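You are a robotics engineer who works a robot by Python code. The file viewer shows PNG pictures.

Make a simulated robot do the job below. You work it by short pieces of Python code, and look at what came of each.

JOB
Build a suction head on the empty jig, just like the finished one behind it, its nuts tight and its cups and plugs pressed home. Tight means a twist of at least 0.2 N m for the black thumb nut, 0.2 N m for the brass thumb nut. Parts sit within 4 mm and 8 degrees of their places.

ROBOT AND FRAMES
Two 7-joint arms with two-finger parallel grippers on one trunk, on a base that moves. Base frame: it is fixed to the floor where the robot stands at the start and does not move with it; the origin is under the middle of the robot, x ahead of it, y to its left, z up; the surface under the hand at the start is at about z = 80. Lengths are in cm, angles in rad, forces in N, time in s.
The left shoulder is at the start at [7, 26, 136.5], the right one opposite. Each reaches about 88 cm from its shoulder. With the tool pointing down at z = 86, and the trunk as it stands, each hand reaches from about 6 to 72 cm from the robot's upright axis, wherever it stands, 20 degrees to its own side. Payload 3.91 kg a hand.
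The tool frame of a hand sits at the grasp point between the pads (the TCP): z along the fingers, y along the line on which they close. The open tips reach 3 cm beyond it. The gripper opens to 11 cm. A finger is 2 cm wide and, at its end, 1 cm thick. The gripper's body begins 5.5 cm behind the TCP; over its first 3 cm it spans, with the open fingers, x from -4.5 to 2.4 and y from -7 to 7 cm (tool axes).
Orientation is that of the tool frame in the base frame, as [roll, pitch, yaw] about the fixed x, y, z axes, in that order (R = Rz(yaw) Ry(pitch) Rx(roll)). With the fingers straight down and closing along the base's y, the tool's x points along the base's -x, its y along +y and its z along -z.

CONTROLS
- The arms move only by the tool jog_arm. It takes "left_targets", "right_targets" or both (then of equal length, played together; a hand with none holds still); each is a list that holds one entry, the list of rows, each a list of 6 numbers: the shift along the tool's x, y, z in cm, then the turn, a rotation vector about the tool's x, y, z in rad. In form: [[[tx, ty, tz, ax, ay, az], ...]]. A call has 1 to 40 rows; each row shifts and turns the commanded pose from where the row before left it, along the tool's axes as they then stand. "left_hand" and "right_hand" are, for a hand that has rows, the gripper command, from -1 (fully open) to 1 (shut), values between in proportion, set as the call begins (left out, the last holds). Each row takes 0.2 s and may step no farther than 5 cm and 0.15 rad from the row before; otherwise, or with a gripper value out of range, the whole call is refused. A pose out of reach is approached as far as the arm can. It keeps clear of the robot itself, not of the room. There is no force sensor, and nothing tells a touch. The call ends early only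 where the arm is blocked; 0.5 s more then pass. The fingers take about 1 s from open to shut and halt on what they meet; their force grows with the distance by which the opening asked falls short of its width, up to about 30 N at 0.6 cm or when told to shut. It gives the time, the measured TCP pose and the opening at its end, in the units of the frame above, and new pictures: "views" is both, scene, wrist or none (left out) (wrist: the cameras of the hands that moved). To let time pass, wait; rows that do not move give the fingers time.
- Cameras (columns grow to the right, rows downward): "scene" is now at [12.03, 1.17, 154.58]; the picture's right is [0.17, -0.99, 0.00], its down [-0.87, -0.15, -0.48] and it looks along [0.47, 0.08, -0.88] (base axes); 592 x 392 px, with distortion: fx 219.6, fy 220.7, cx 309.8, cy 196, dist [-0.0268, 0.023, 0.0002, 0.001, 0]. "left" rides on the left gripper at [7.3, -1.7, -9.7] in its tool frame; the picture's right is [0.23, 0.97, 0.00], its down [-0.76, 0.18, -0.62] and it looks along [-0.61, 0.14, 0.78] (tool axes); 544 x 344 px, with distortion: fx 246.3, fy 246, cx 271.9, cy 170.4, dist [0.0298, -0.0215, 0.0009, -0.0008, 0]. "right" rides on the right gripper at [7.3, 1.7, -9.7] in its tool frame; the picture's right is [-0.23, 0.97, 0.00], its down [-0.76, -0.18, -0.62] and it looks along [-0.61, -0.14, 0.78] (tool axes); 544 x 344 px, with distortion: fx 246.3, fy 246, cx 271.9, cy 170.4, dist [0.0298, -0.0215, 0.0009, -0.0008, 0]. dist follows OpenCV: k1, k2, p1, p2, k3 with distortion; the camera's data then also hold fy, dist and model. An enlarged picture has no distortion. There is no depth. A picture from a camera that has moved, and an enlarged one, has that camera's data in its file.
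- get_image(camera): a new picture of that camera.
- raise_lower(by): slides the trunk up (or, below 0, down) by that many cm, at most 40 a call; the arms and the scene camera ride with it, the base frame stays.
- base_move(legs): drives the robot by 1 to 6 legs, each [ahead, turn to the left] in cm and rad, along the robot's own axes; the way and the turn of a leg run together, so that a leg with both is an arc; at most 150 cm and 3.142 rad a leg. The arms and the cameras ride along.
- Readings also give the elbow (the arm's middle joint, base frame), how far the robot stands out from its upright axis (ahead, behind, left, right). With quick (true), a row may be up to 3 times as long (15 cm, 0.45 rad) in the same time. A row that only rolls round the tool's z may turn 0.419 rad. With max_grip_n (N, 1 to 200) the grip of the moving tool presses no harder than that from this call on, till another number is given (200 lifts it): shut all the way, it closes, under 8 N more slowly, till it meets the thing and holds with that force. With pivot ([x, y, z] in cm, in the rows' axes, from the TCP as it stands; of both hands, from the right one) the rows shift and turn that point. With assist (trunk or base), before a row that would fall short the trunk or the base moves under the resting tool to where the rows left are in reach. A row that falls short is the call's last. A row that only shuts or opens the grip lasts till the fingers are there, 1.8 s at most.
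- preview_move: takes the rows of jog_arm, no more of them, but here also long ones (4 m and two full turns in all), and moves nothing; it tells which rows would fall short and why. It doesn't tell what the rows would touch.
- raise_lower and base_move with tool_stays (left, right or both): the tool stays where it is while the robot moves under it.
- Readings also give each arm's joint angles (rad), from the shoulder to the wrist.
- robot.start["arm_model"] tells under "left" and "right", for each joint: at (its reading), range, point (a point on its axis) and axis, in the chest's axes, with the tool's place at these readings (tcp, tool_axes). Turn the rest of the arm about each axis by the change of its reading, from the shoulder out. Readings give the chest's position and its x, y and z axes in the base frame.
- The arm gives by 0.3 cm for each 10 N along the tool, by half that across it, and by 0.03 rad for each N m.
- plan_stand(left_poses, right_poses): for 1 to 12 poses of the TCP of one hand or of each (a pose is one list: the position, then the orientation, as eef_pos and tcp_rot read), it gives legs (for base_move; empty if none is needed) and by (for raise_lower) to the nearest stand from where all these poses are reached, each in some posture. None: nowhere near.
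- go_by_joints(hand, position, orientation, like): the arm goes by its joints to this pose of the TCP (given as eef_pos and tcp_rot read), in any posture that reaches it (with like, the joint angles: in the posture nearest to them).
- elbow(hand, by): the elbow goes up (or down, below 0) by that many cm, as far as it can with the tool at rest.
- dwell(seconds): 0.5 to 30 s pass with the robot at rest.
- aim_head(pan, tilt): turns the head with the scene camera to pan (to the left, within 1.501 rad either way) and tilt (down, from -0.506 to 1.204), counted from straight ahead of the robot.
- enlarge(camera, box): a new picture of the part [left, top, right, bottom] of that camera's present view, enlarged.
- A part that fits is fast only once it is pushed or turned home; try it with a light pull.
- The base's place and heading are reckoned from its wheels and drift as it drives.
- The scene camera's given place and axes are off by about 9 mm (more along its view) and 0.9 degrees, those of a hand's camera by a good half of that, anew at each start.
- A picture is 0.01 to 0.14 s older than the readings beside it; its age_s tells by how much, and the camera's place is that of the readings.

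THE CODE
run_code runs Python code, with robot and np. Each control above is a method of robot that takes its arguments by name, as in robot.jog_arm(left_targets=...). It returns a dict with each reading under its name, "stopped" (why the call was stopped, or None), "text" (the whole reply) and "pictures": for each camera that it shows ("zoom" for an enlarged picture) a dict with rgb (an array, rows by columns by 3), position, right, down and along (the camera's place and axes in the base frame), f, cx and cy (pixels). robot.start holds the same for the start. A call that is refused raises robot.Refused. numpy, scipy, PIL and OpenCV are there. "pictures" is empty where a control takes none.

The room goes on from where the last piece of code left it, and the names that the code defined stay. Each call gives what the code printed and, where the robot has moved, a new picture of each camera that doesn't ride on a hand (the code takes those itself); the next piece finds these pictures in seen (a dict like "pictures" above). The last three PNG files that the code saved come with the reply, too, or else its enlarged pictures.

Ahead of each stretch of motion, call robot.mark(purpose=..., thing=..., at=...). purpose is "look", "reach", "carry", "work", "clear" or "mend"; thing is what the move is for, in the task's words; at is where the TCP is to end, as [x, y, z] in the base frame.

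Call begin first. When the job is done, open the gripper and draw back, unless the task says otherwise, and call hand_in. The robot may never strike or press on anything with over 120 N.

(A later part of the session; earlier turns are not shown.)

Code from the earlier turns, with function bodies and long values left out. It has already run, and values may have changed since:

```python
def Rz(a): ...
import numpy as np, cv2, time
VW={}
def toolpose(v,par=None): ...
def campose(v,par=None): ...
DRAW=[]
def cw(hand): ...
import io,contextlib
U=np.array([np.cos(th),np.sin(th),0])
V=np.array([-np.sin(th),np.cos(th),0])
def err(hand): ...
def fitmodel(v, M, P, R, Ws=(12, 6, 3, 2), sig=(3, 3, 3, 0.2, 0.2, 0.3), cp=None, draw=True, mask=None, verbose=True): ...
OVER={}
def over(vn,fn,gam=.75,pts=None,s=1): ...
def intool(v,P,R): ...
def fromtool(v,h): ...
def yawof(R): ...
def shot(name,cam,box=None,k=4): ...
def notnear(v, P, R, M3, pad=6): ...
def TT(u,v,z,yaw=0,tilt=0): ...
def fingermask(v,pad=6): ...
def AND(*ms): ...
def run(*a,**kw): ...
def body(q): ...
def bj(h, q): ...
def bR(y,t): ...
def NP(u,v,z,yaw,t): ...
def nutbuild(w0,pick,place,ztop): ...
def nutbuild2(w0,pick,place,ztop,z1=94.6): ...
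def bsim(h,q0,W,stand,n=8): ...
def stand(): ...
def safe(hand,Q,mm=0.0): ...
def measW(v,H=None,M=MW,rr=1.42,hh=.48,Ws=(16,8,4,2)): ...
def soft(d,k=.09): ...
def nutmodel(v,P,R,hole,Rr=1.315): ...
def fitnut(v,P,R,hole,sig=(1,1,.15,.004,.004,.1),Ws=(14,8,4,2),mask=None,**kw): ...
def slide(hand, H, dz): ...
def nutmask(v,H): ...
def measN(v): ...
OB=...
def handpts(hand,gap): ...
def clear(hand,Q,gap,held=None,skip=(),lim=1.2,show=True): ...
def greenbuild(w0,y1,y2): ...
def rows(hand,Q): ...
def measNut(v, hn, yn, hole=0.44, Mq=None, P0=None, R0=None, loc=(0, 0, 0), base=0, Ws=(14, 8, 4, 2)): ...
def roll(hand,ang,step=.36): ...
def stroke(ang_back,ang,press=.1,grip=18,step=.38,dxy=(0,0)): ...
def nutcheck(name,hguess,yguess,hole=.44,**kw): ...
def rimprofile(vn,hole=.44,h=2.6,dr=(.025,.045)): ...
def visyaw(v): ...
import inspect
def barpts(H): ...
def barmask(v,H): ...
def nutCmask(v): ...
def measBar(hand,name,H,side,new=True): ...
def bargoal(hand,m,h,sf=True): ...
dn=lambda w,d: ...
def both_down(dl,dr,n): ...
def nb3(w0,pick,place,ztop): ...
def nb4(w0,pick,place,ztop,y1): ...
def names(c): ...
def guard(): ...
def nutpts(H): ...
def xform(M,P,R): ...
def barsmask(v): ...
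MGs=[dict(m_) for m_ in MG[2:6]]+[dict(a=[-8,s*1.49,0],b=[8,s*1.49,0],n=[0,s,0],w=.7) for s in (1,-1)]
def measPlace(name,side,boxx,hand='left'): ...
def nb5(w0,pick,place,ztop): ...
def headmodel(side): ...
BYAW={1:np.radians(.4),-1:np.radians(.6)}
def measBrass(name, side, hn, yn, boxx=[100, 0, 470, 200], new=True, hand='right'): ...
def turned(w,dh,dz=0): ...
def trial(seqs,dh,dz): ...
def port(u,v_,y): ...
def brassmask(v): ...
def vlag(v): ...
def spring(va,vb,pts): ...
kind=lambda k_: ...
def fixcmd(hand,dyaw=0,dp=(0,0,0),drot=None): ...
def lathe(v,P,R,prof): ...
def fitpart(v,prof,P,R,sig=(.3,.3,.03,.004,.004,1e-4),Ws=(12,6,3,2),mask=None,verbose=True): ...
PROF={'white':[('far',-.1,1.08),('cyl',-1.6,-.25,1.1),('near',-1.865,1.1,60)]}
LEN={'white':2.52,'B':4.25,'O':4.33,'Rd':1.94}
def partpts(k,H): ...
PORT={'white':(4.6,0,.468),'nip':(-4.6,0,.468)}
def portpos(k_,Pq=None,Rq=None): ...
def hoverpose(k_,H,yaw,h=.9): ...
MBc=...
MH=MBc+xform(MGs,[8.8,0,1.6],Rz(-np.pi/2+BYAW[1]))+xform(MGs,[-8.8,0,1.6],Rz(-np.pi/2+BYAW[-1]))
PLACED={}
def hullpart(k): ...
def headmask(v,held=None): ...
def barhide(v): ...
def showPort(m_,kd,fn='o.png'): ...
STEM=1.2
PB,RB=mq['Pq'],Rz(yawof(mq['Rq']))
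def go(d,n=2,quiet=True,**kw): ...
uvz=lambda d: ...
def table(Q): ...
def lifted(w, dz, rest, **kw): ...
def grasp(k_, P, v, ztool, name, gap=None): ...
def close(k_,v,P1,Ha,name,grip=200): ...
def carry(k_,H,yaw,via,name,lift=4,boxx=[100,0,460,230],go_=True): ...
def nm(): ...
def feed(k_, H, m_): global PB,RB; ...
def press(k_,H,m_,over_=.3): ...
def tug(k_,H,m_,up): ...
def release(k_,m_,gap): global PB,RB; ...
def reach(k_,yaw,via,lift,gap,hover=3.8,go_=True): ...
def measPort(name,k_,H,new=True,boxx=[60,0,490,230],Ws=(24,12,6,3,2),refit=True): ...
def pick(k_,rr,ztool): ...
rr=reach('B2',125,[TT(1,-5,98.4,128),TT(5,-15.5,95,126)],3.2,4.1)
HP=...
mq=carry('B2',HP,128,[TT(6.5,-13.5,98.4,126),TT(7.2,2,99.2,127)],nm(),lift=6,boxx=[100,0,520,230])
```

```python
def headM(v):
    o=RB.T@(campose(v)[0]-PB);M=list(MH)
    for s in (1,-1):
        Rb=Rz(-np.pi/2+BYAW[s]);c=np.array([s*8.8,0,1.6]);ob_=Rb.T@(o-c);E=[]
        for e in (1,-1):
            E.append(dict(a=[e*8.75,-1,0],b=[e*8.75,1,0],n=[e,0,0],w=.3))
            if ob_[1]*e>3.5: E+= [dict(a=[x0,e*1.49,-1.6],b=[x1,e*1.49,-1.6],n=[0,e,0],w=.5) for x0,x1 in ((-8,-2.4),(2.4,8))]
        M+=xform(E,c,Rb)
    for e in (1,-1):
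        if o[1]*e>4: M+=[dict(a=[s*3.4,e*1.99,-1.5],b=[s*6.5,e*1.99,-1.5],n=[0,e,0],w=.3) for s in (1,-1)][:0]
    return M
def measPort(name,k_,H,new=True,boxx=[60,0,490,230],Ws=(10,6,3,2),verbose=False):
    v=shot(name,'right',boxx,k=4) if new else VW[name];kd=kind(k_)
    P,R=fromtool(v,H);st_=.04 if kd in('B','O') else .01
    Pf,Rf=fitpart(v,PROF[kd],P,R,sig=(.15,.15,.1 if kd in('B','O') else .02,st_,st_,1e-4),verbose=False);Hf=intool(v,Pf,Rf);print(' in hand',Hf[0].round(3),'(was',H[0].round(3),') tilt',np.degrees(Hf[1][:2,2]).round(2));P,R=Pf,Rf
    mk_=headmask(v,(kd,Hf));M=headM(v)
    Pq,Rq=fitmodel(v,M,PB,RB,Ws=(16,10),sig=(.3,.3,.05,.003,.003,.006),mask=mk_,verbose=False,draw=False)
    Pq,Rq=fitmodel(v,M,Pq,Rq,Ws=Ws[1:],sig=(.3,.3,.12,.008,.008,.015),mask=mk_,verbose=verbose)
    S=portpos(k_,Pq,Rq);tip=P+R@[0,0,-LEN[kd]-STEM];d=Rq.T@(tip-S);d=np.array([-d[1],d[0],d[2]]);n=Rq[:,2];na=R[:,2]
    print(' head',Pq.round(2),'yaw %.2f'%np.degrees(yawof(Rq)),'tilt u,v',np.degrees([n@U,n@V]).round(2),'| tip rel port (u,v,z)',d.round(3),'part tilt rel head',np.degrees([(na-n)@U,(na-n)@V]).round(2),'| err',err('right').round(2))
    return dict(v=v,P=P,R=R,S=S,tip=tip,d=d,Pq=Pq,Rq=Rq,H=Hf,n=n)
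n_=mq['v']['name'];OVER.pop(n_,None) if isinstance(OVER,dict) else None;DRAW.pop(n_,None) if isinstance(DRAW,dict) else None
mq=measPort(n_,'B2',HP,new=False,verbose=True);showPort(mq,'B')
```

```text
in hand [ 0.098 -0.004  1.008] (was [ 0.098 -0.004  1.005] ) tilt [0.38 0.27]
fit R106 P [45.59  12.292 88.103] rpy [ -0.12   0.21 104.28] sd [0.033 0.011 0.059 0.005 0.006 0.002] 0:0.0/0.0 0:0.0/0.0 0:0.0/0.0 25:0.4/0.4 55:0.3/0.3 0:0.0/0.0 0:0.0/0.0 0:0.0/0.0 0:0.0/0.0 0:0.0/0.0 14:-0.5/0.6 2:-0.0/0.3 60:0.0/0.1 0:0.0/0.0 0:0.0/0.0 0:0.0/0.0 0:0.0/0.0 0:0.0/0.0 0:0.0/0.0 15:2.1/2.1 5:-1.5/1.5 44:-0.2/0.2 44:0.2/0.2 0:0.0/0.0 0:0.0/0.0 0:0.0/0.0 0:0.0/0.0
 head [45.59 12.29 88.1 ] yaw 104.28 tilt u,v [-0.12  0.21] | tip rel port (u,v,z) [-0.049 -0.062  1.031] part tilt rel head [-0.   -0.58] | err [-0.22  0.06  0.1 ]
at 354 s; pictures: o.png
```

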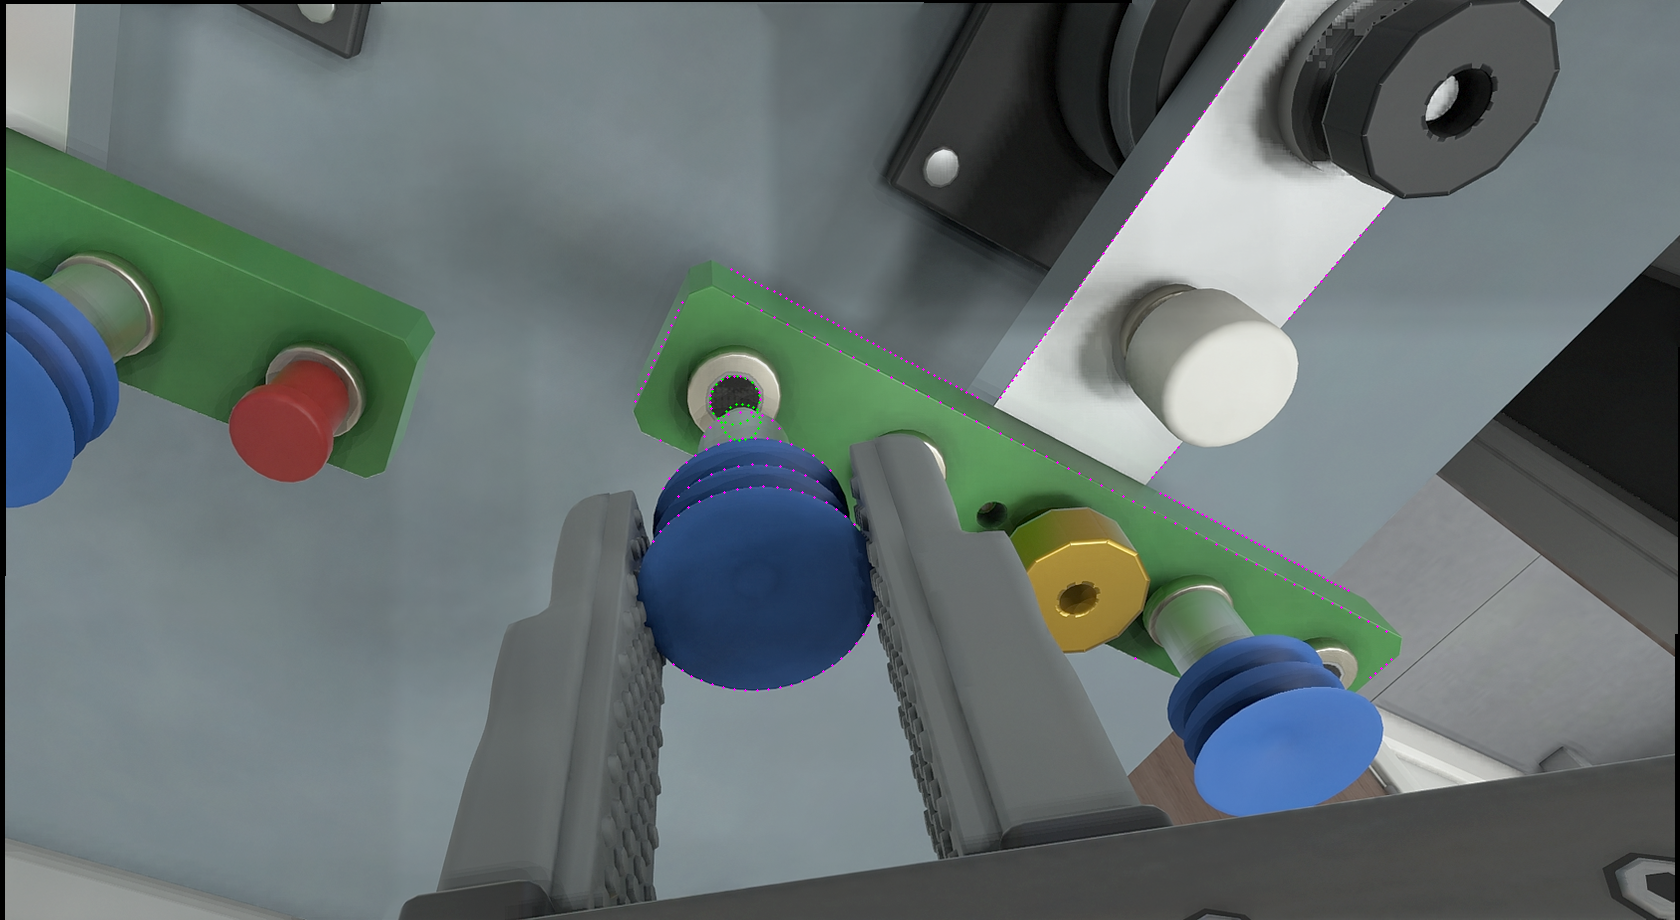

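```python
exec(inspect.getsource(headM).replace('8.75','8.7'))
MB_=[100,0,520,230]
def seat(k_,H,m_,over_=.85,up=1.25,depth=-1.2):
    m_=feed(k_,H,m_)
    if m_['d'][2]>-.2: print('NOT IN');showPort(m_,kind(k_));return m_,False
    go([0,0,-(m_['d'][2]-depth+over_)],n=4);m1=measPort(nm(),k_,H,boxx=MB_);showPort(m1,kind(k_),'o2.png')
    if m1['d'][2]>depth+.2: print('NOT DOWN');return m1,False
    m2=tug(k_,H,m1,up);showPort(m2,kind(k_));rise=m2['d'][2]-m1['d'][2];print(' rise in the pull %.2f'%rise);return m2,rise<.2
mq,ok=seat('B2',HP,mq);print(ok)
```

```text
in hand [ 0.098 -0.004  1.008] (was [ 0.098 -0.004  1.005] ) tilt [0.39 0.29]
 head [45.56 12.31 88.05] yaw 104.20 tilt u,v [-0.23  0.24] | tip rel port (u,v,z) [ 0.08  -0.019  0.275] part tilt rel head [ 0.11 -0.64] | err [-0.22  0.06  0.11]
 in hand [ 0.098 -0.004  1.006] (was [ 0.098 -0.004  1.005] ) tilt [0.36 0.32]
 head [45.56 12.34 88.1 ] yaw 104.26 tilt u,v [-0.21  0.26] | tip rel port (u,v,z) [-0.035 -0.02  -0.298] part tilt rel head [-0.03 -0.61] | err [-0.34  0.08  0.25]
 in hand [ 0.098 -0.006  0.975] (was [ 0.098 -0.004  1.005] ) tilt [-0.6  -0.69]
 head [45.7  12.4  88.19] yaw 104.14 tilt u,v [-0.08  1.05] | tip rel port (u,v,z) [-0.036  0.085 -1.544] part tilt rel head [0.45 0.29] | err [-0.1   0.31  0.66]
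 in hand [ 0.097 -0.004  0.977] (was [ 0.098 -0.004  1.005] ) tilt [ 0.38 -0.69]
 head [45.55 12.36 88.13] yaw 104.12 tilt u,v [-0.15  0.31] | tip rel port (u,v,z) [ 0.021 -0.032 -0.894] part tilt rel head [ 0.74 -0.05] | err [-0.05  0.1   0.06]
 rise in the pull 0.65
False
at 358 s; pictures: scene, o2.png, o.png
```

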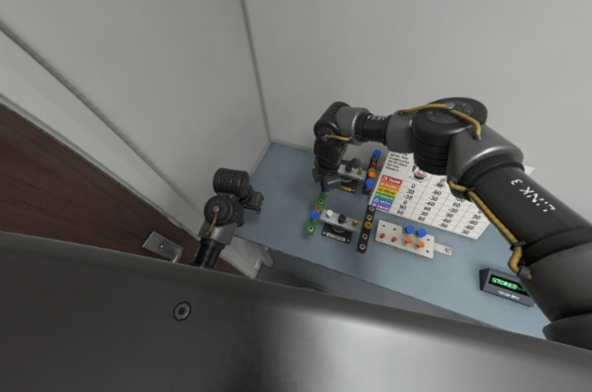

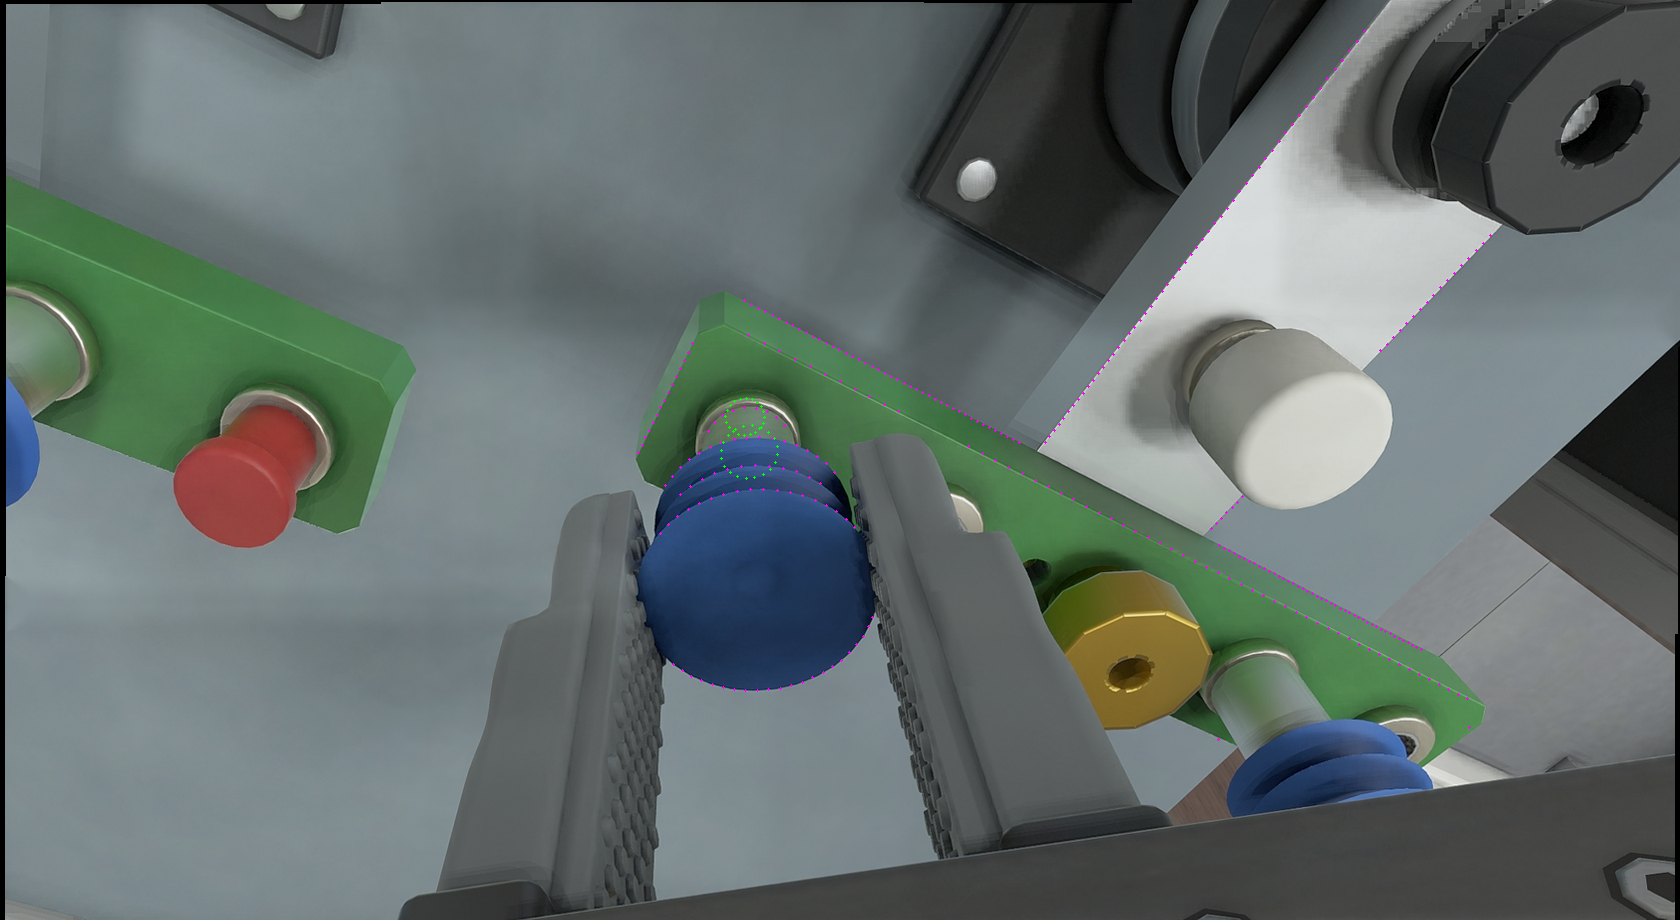

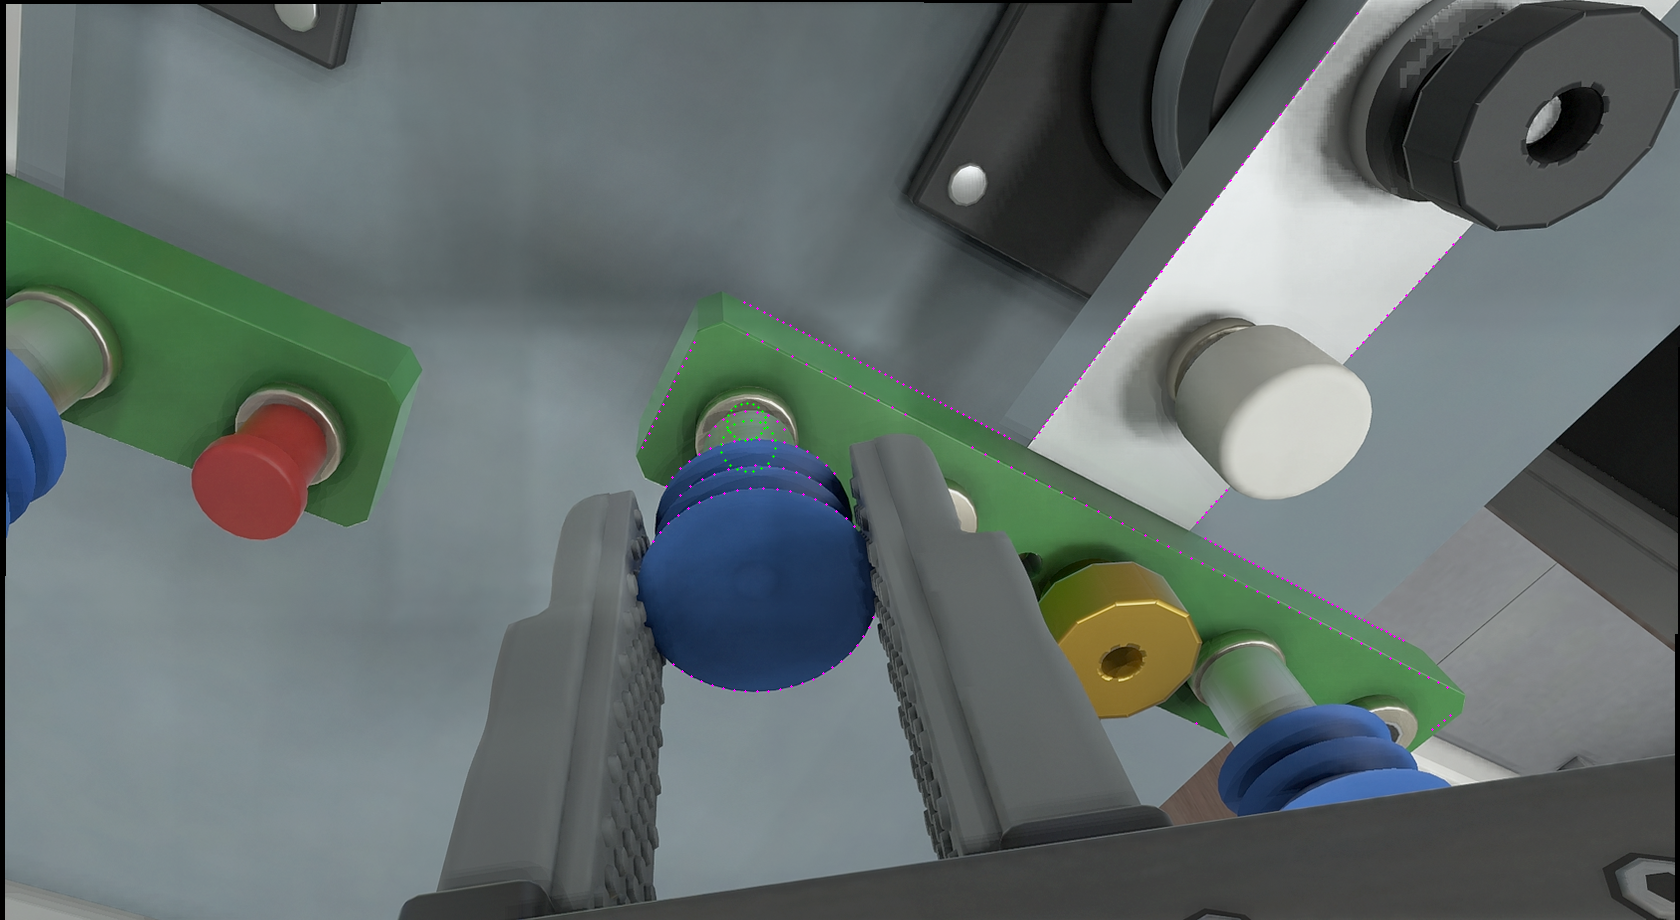

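```python
go([0,0,-1.6],n=4);m1=measPort(nm(),'B2',HP,boxx=MB_);showPort(m1,'B','o2.png')
mq=tug('B2',HP,m1,1.65);showPort(mq,'B')
```

```text
in hand [ 0.092 -0.01   0.943] (was [ 0.098 -0.004  1.005] ) tilt [-1.02 -1.99]
 head [45.68 12.39 88.21] yaw 103.98 tilt u,v [-0.03  1.05] | tip rel port (u,v,z) [-0.056  0.124 -1.702] part tilt rel head [0.87 1.15] | err [-0.04  0.48  0.84]
 in hand [ 0.095 -0.004  0.964] (was [ 0.098 -0.004  1.005] ) tilt [ 1.28 -0.48]
 head [45.71 12.38 88.06] yaw 104.32 tilt u,v [-0.26  0.2 ] | tip rel port (u,v,z) [ 0.021 -0.027 -0.737] part tilt rel head [ 1.19 -0.92] | err [0.06 0.03 0.18]
at 361 s; pictures: scene, o2.png, o.png
```

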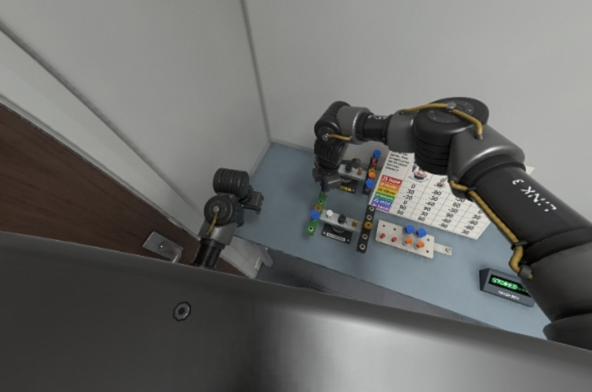

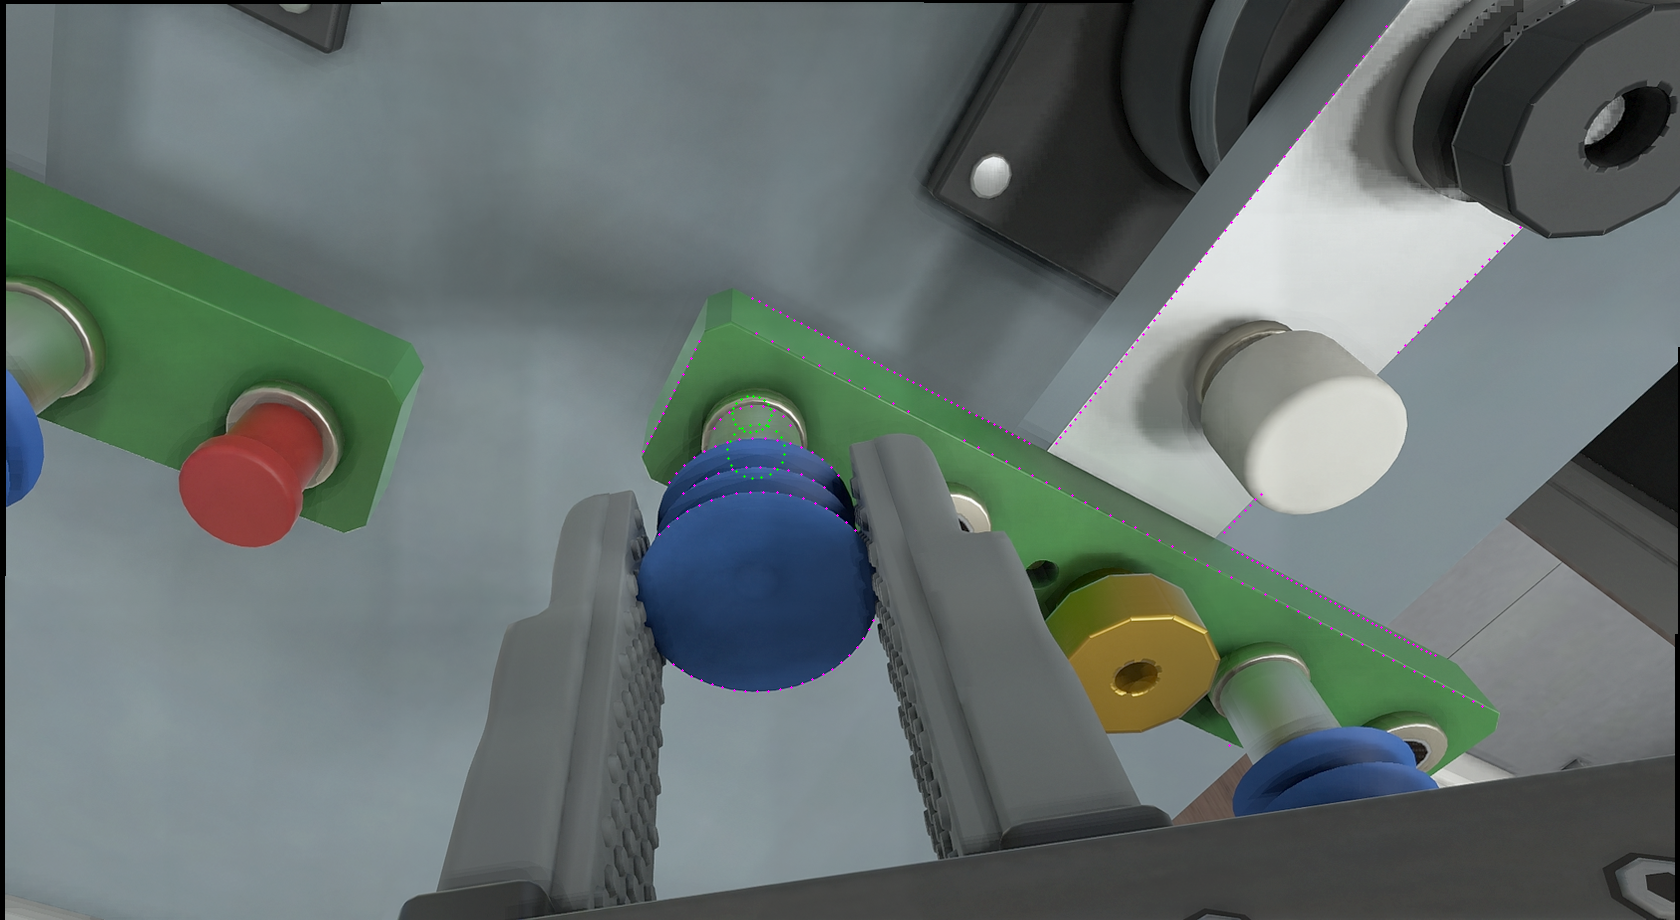

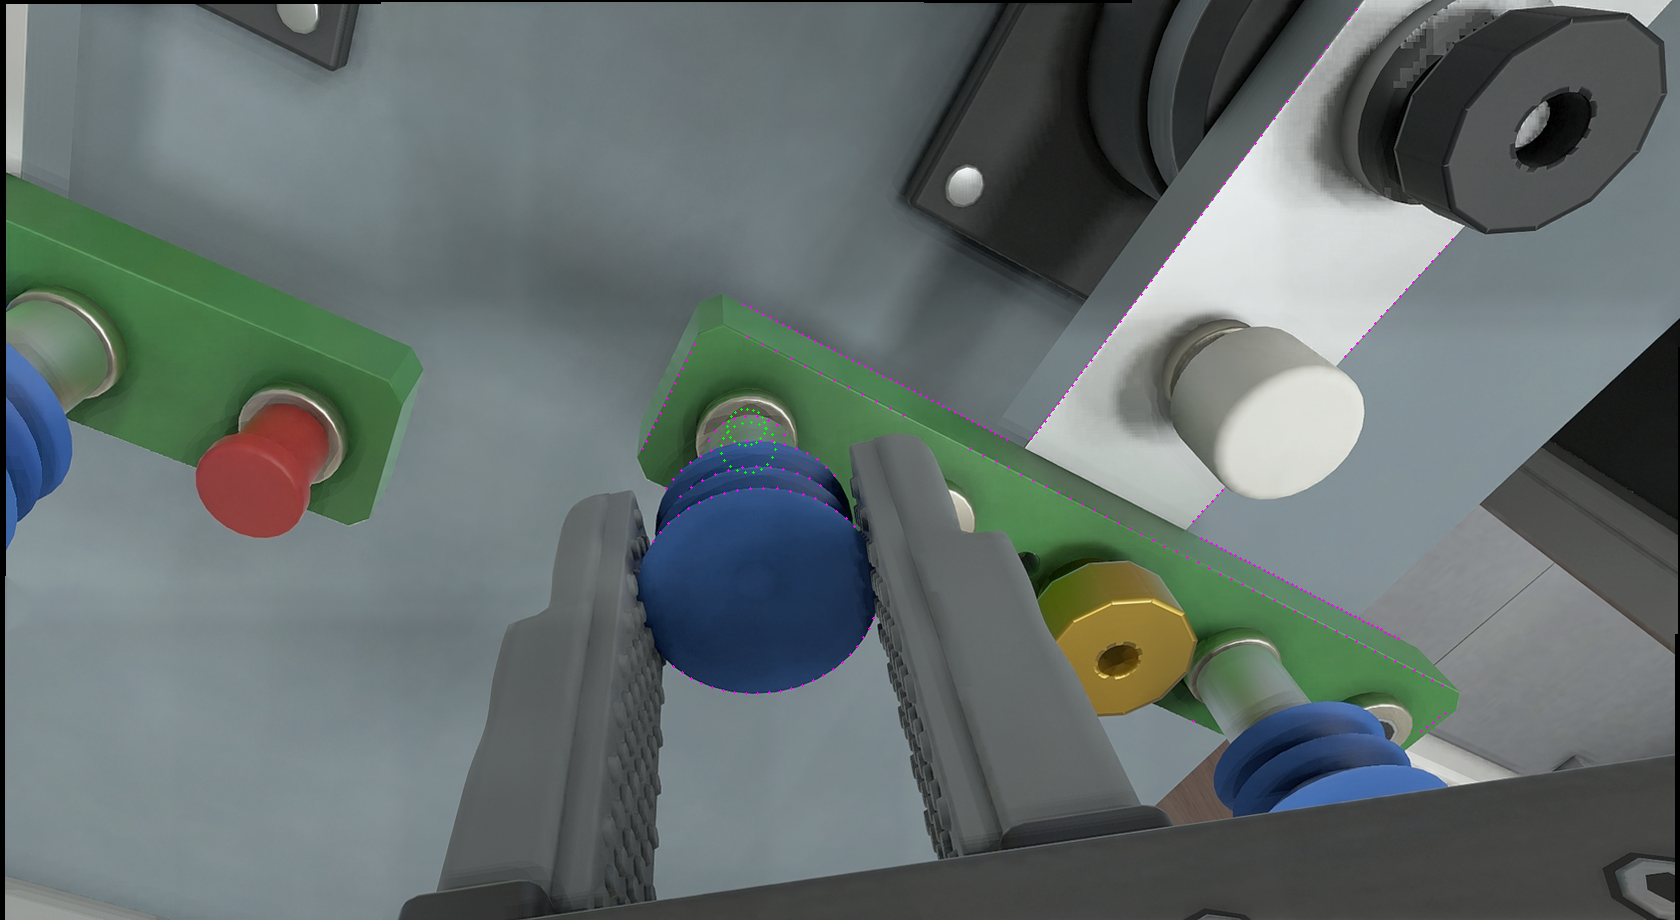

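```python
def barM(v,Pb,Rb):
    ob_=Rb.T@(campose(v)[0]-Pb);E=list(MGs)
    for e in (1,-1):
        E.append(dict(a=[e*8.7,-1,0],b=[e*8.7,1,0],n=[e,0,0],w=.5))
        if ob_[0]*e>9.5: E.append(dict(a=[e*8.7,-1,-1.6],b=[e*8.7,1,-1.6],n=[e,0,0],w=.5))
        if ob_[1]*e>3.5: E+= [dict(a=[x0,e*1.49,-1.6],b=[x1,e*1.49,-1.6],n=[0,e,0],w=.5) for x0,x1 in ((-8,-2.4),(2.4,8))]
    return E
def split(m_,k_,side,show=None):
    v=m_['v'];kd=kind(k_);DRAW.pop(v['name'],None);mk_=headmask(v,(kd,m_['H']))
    Pb=m_['Pq']+m_['Rq']@[side*8.8,0,1.6];Rb=m_['Rq']@Rz(-np.pi/2+BYAW[side]);M=barM(v,Pb,Rb)
    for k2 in PLACED:
        if abs(PORT[k2][0]-side*8.8)<.5:
            u=(Rz(-np.pi/2+BYAW[side]).T@(np.array(PORT[k2])-[side*8.8,0,1.6]))[0];M.append(dict(c=[u,0,.05],r=.85,side=50))
    Pb,Rb=fitmodel(v,M,Pb,Rb,Ws=(8,5,3,2),sig=(.3,.3,.3,.04,.04,.02),mask=AND(fingermask(v),brassmask(v),notnear(v,*fromtool(v,m_['H']),hullpart(kd),4)),verbose=False)
    Pq,Rq=fitmodel(v,MBc+[dict(a=[s*3.4,y,-1.5],b=[s*6.5,y,-1.5],n=[0,np.sign(y),0],w=.5) for s in (1,-1) for y in (1.99,-1.99) if (RB.T@(campose(v)[0]-PB))[1]*y>8],m_['Pq'],m_['Rq'],Ws=(8,5,3,2),sig=(.3,.3,.3,.03,.03,.02),mask=mk_,verbose=False)
    u=(Rz(-np.pi/2+BYAW[side]).T@(np.array(PORT[k_])-[side*8.8,0,1.6]))[0];S=Pb+Rb@[u,0,.468];tl=lambda R: np.degrees([R[:,2]@U,R[:,2]@V]).round(2)
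    print(v['name'],'bar z %.2f tilt'%Pb[2],tl(Rb),'beam z %.2f tilt'%Pq[2],tl(Rq),'port z %.2f'%S[2],'tip in bar',(Rb.T@(m_['tip']-S)).round(2),'part tilt',tl(m_['R']),'tool z %.2f cmd %.2f'%(toolpose(v)[0][2],v['cmd'][2]))
    if show: over(v['name'],show)
    return Rb.T@(m_['tip']-S)
split(m1,'B2',1,'o2.png');split(mq,'B2',1,'o.png')
for n_ in ('R107','R108','R109','R110'):
    with contextlib.redirect_stdout(io.StringIO()): m_=measPort(n_,'B2',HP,new=False)
    split(m_,'B2',1)
```

```text
Traceback (most recent call last):
  File "code198", line 20, in <module>
    split(m1,'B2',1,'o2.png');split(mq,'B2',1,'o.png')
    ~~~~~^^^^^^^^^^^^^^^^^^^^
  File "code198", line 9, in split
    v=m_['v'];kd=kind(k_);DRAW.pop(v['name'],None);mk_=headmask(v,(kd,m_['H']))
                          ~~~~~~~~^^^^^^^^^^^^^^^^
TypeError: pop expected at most 1 argument, got 2
at 361 s; pictures: none, as the robot has not moved
```

```python
print(type(DRAW),type(OVER))
exec(inspect.getsource(split).replace("DRAW.pop(v['name'],None)","OVER.pop(v['name'],None)"))
split(m1,'B2',1,'o2.png');split(mq,'B2',1,'o.png')
for n_ in ('R107','R108','R109','R110'):
    with contextlib.redirect_stdout(io.StringIO()): m_=measPort(n_,'B2',HP,new=False)
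    split(m_,'B2',1)
```

```text
<class 'list'> <class 'dict'>
R111 bar z 89.51 tilt [1.09 2.53] beam z 88.31 tilt [-0.09  1.71] port z 89.85 tip in bar [ 0.02  0.05 -1.43] part tilt [0.83 2.2 ] tool z 94.86 cmd 94.04
R112 bar z 89.71 tilt [0.04 0.04] beam z 88.20 tilt [-1.21 -0.04] port z 90.18 tip in bar [-0.   -0.01 -0.79] part tilt [ 0.93 -0.72] tool z 95.85 cmd 95.69
R107 bar z 89.64 tilt [0.36 0.13] beam z 88.18 tilt [-1.19  0.03] port z 90.06 tip in bar [ 0.06 -0.03  0.32] part tilt [-0.13 -0.41] tool z 96.89 cmd 96.74
R108 bar z 89.76 tilt [0.11 0.09] beam z 88.25 tilt [-1.17  0.05] port z 90.22 tip in bar [-0.08 -0.   -0.36] part tilt [-0.24 -0.35] tool z 96.36 cmd 96.15
R109 bar z 89.56 tilt [0.76 1.81] beam z 88.30 tilt [-0.46  1.33] port z 89.93 tip in bar [ 0.01  0.03 -1.36] part tilt [0.37 1.34] tool z 95.04 cmd 94.39
R110 bar z 89.75 tilt [0.26 0.21] beam z 88.29 tilt [-1.1  0.1] port z 90.19 tip in bar [-0.01 -0.03 -0.91] part tilt [0.59 0.26] tool z 95.75 cmd 95.64
at 361 s; pictures: o2.png, o.png
```

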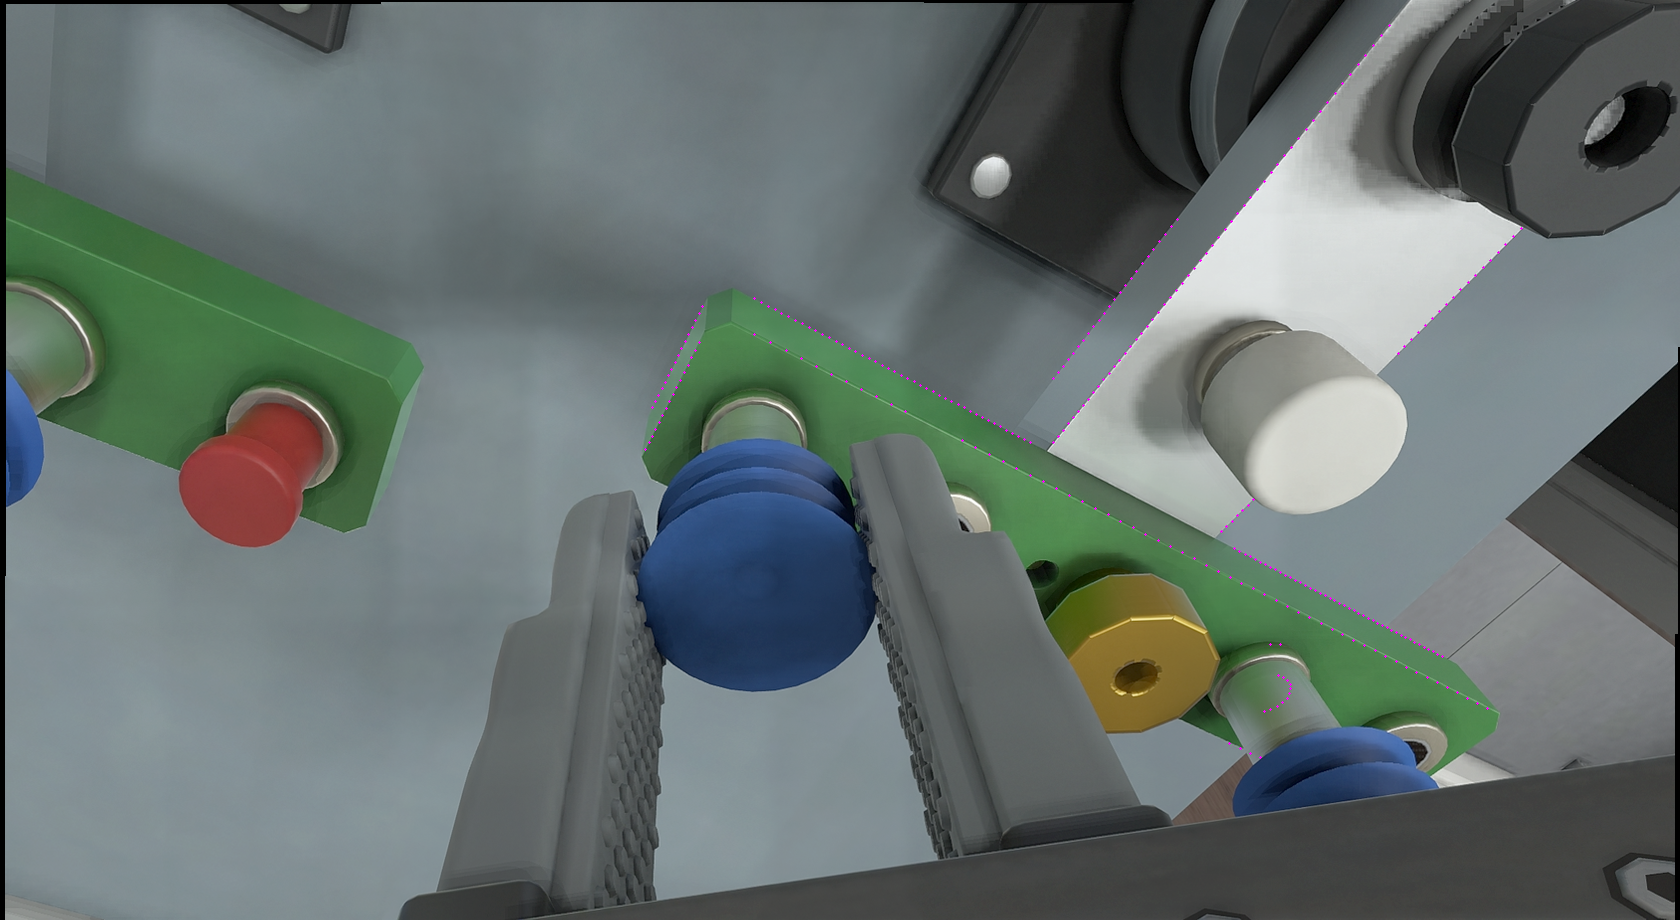

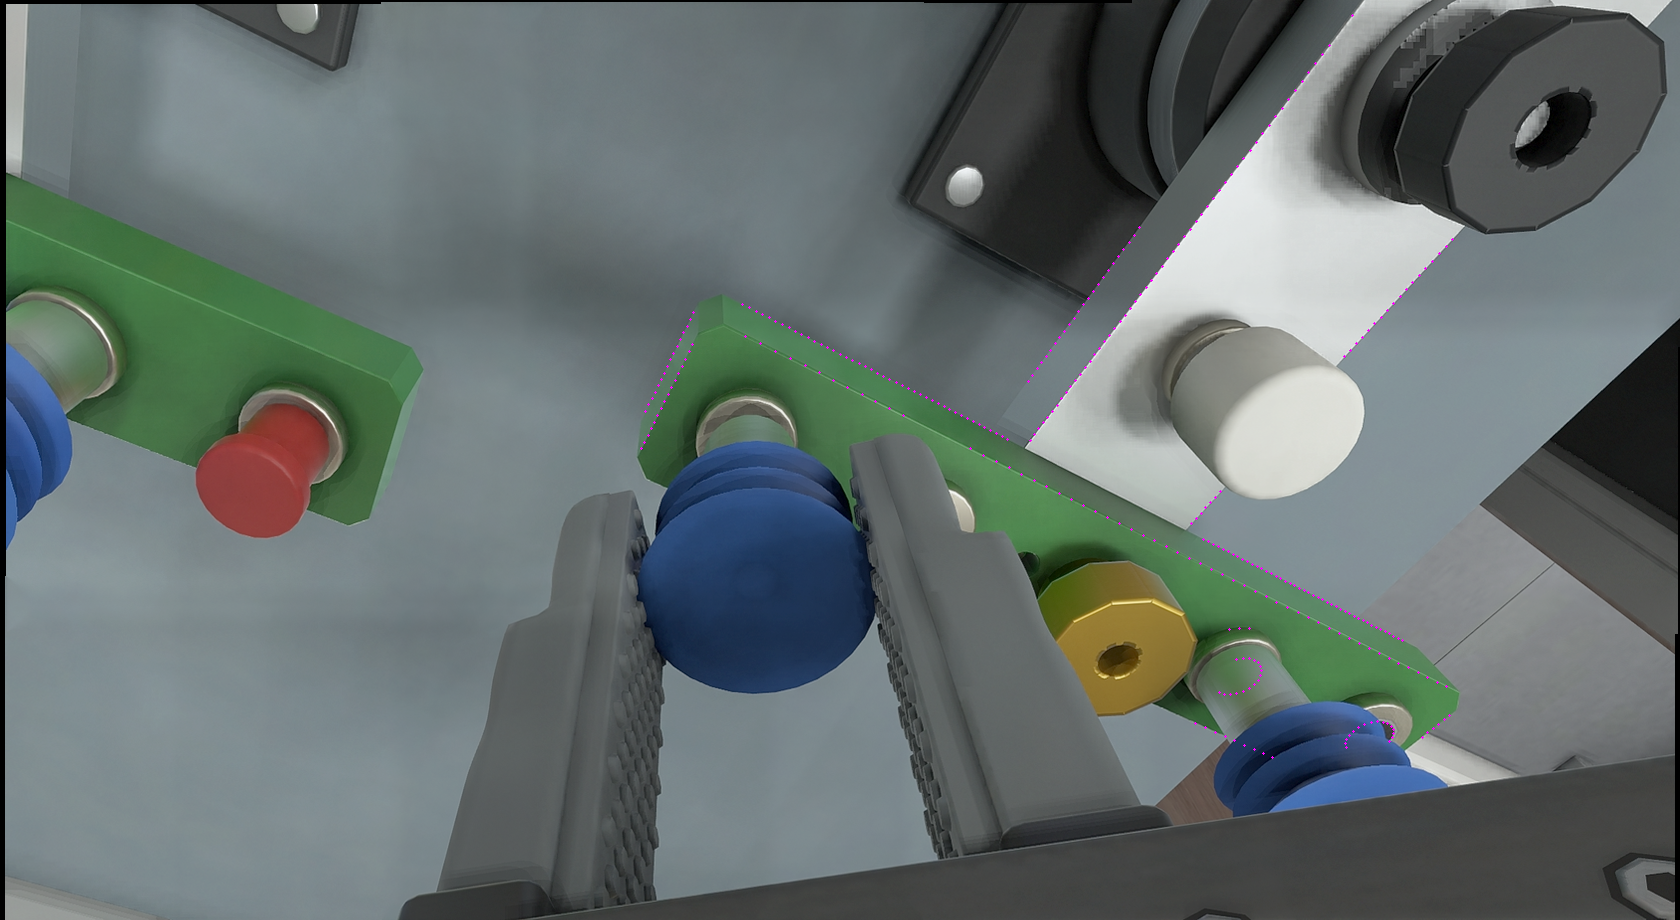

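```python
def inward(k_):
    p=portpos(k_)-PB;p[2]=0;r=np.linalg.norm(p);return -p/r,r
def lean_press(k_,H,free,over_,ratio):
    # free: the stem tip's unloaded depth now
    n,r=inward(k_);w=cw('right');w0=dn(w,free+STEM);d=np.r_[n[:2]*over_*ratio,-over_,0,0]
    run(right=np.array([(w+w0)/2,w0,w0+d*.4,w0+d*.75,w0+d,w0+d]),quiet=True);return w0,d
def lean_back(w0,d,up):
    run(right=np.array([w0+d*.5,w0,w0+[0,0,up,0,0]]),quiet=True)
robot.mark(purpose='work',thing='blue cup',at=list(cw('right')[:3]-[0,0,.45]))
w0,dd=lean_press('B2',HP,-.75,1.0,.52)
m1=measPort(nm(),'B2',HP,boxx=MB_);split(m1,'B2',1,'o2.png')
lean_back(w0,dd,.42);mq=measPort(nm(),'B2',HP,boxx=MB_);split(mq,'B2',1,'o.png')
```

```text
in hand [ 0.093 -0.014  0.963] (was [ 0.098 -0.004  1.005] ) tilt [ 0.06 -0.6 ]
 head [45.7  12.3  88.18] yaw 104.44 tilt u,v [-0.13  0.65] | tip rel port (u,v,z) [ 0.017  0.038 -1.373] part tilt rel head [ 0.22 -0.31] | err [0.15 0.64 0.96]
R113 bar z 89.61 tilt [0.42 0.92] beam z 88.31 tilt [-0.82  0.55] port z 90.02 tip in bar [ 0.04 -0.   -1.23] part tilt [0.09 0.34] tool z 95.25 cmd 94.24
 in hand [ 0.094 -0.002  0.96 ] (was [ 0.098 -0.004  1.005] ) tilt [ 0.59 -0.56]
 head [45.63 12.28 88.06] yaw 104.25 tilt u,v [-0.16 -0.09] | tip rel port (u,v,z) [ 0.053 -0.015 -1.22 ] part tilt rel head [ 0.06 -0.47] | err [-0.03 -0.08 -0.31]
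R114 bar z 89.69 tilt [ 0.18 -0.15] beam z 88.22 tilt [-1.15 -0.4 ] port z 90.14 tip in bar [ 0.04 -0.02 -1.19] part tilt [-0.1  -0.56] tool z 95.41 cmd 95.66
at 363 s; pictures: scene, o2.png, o.png
```

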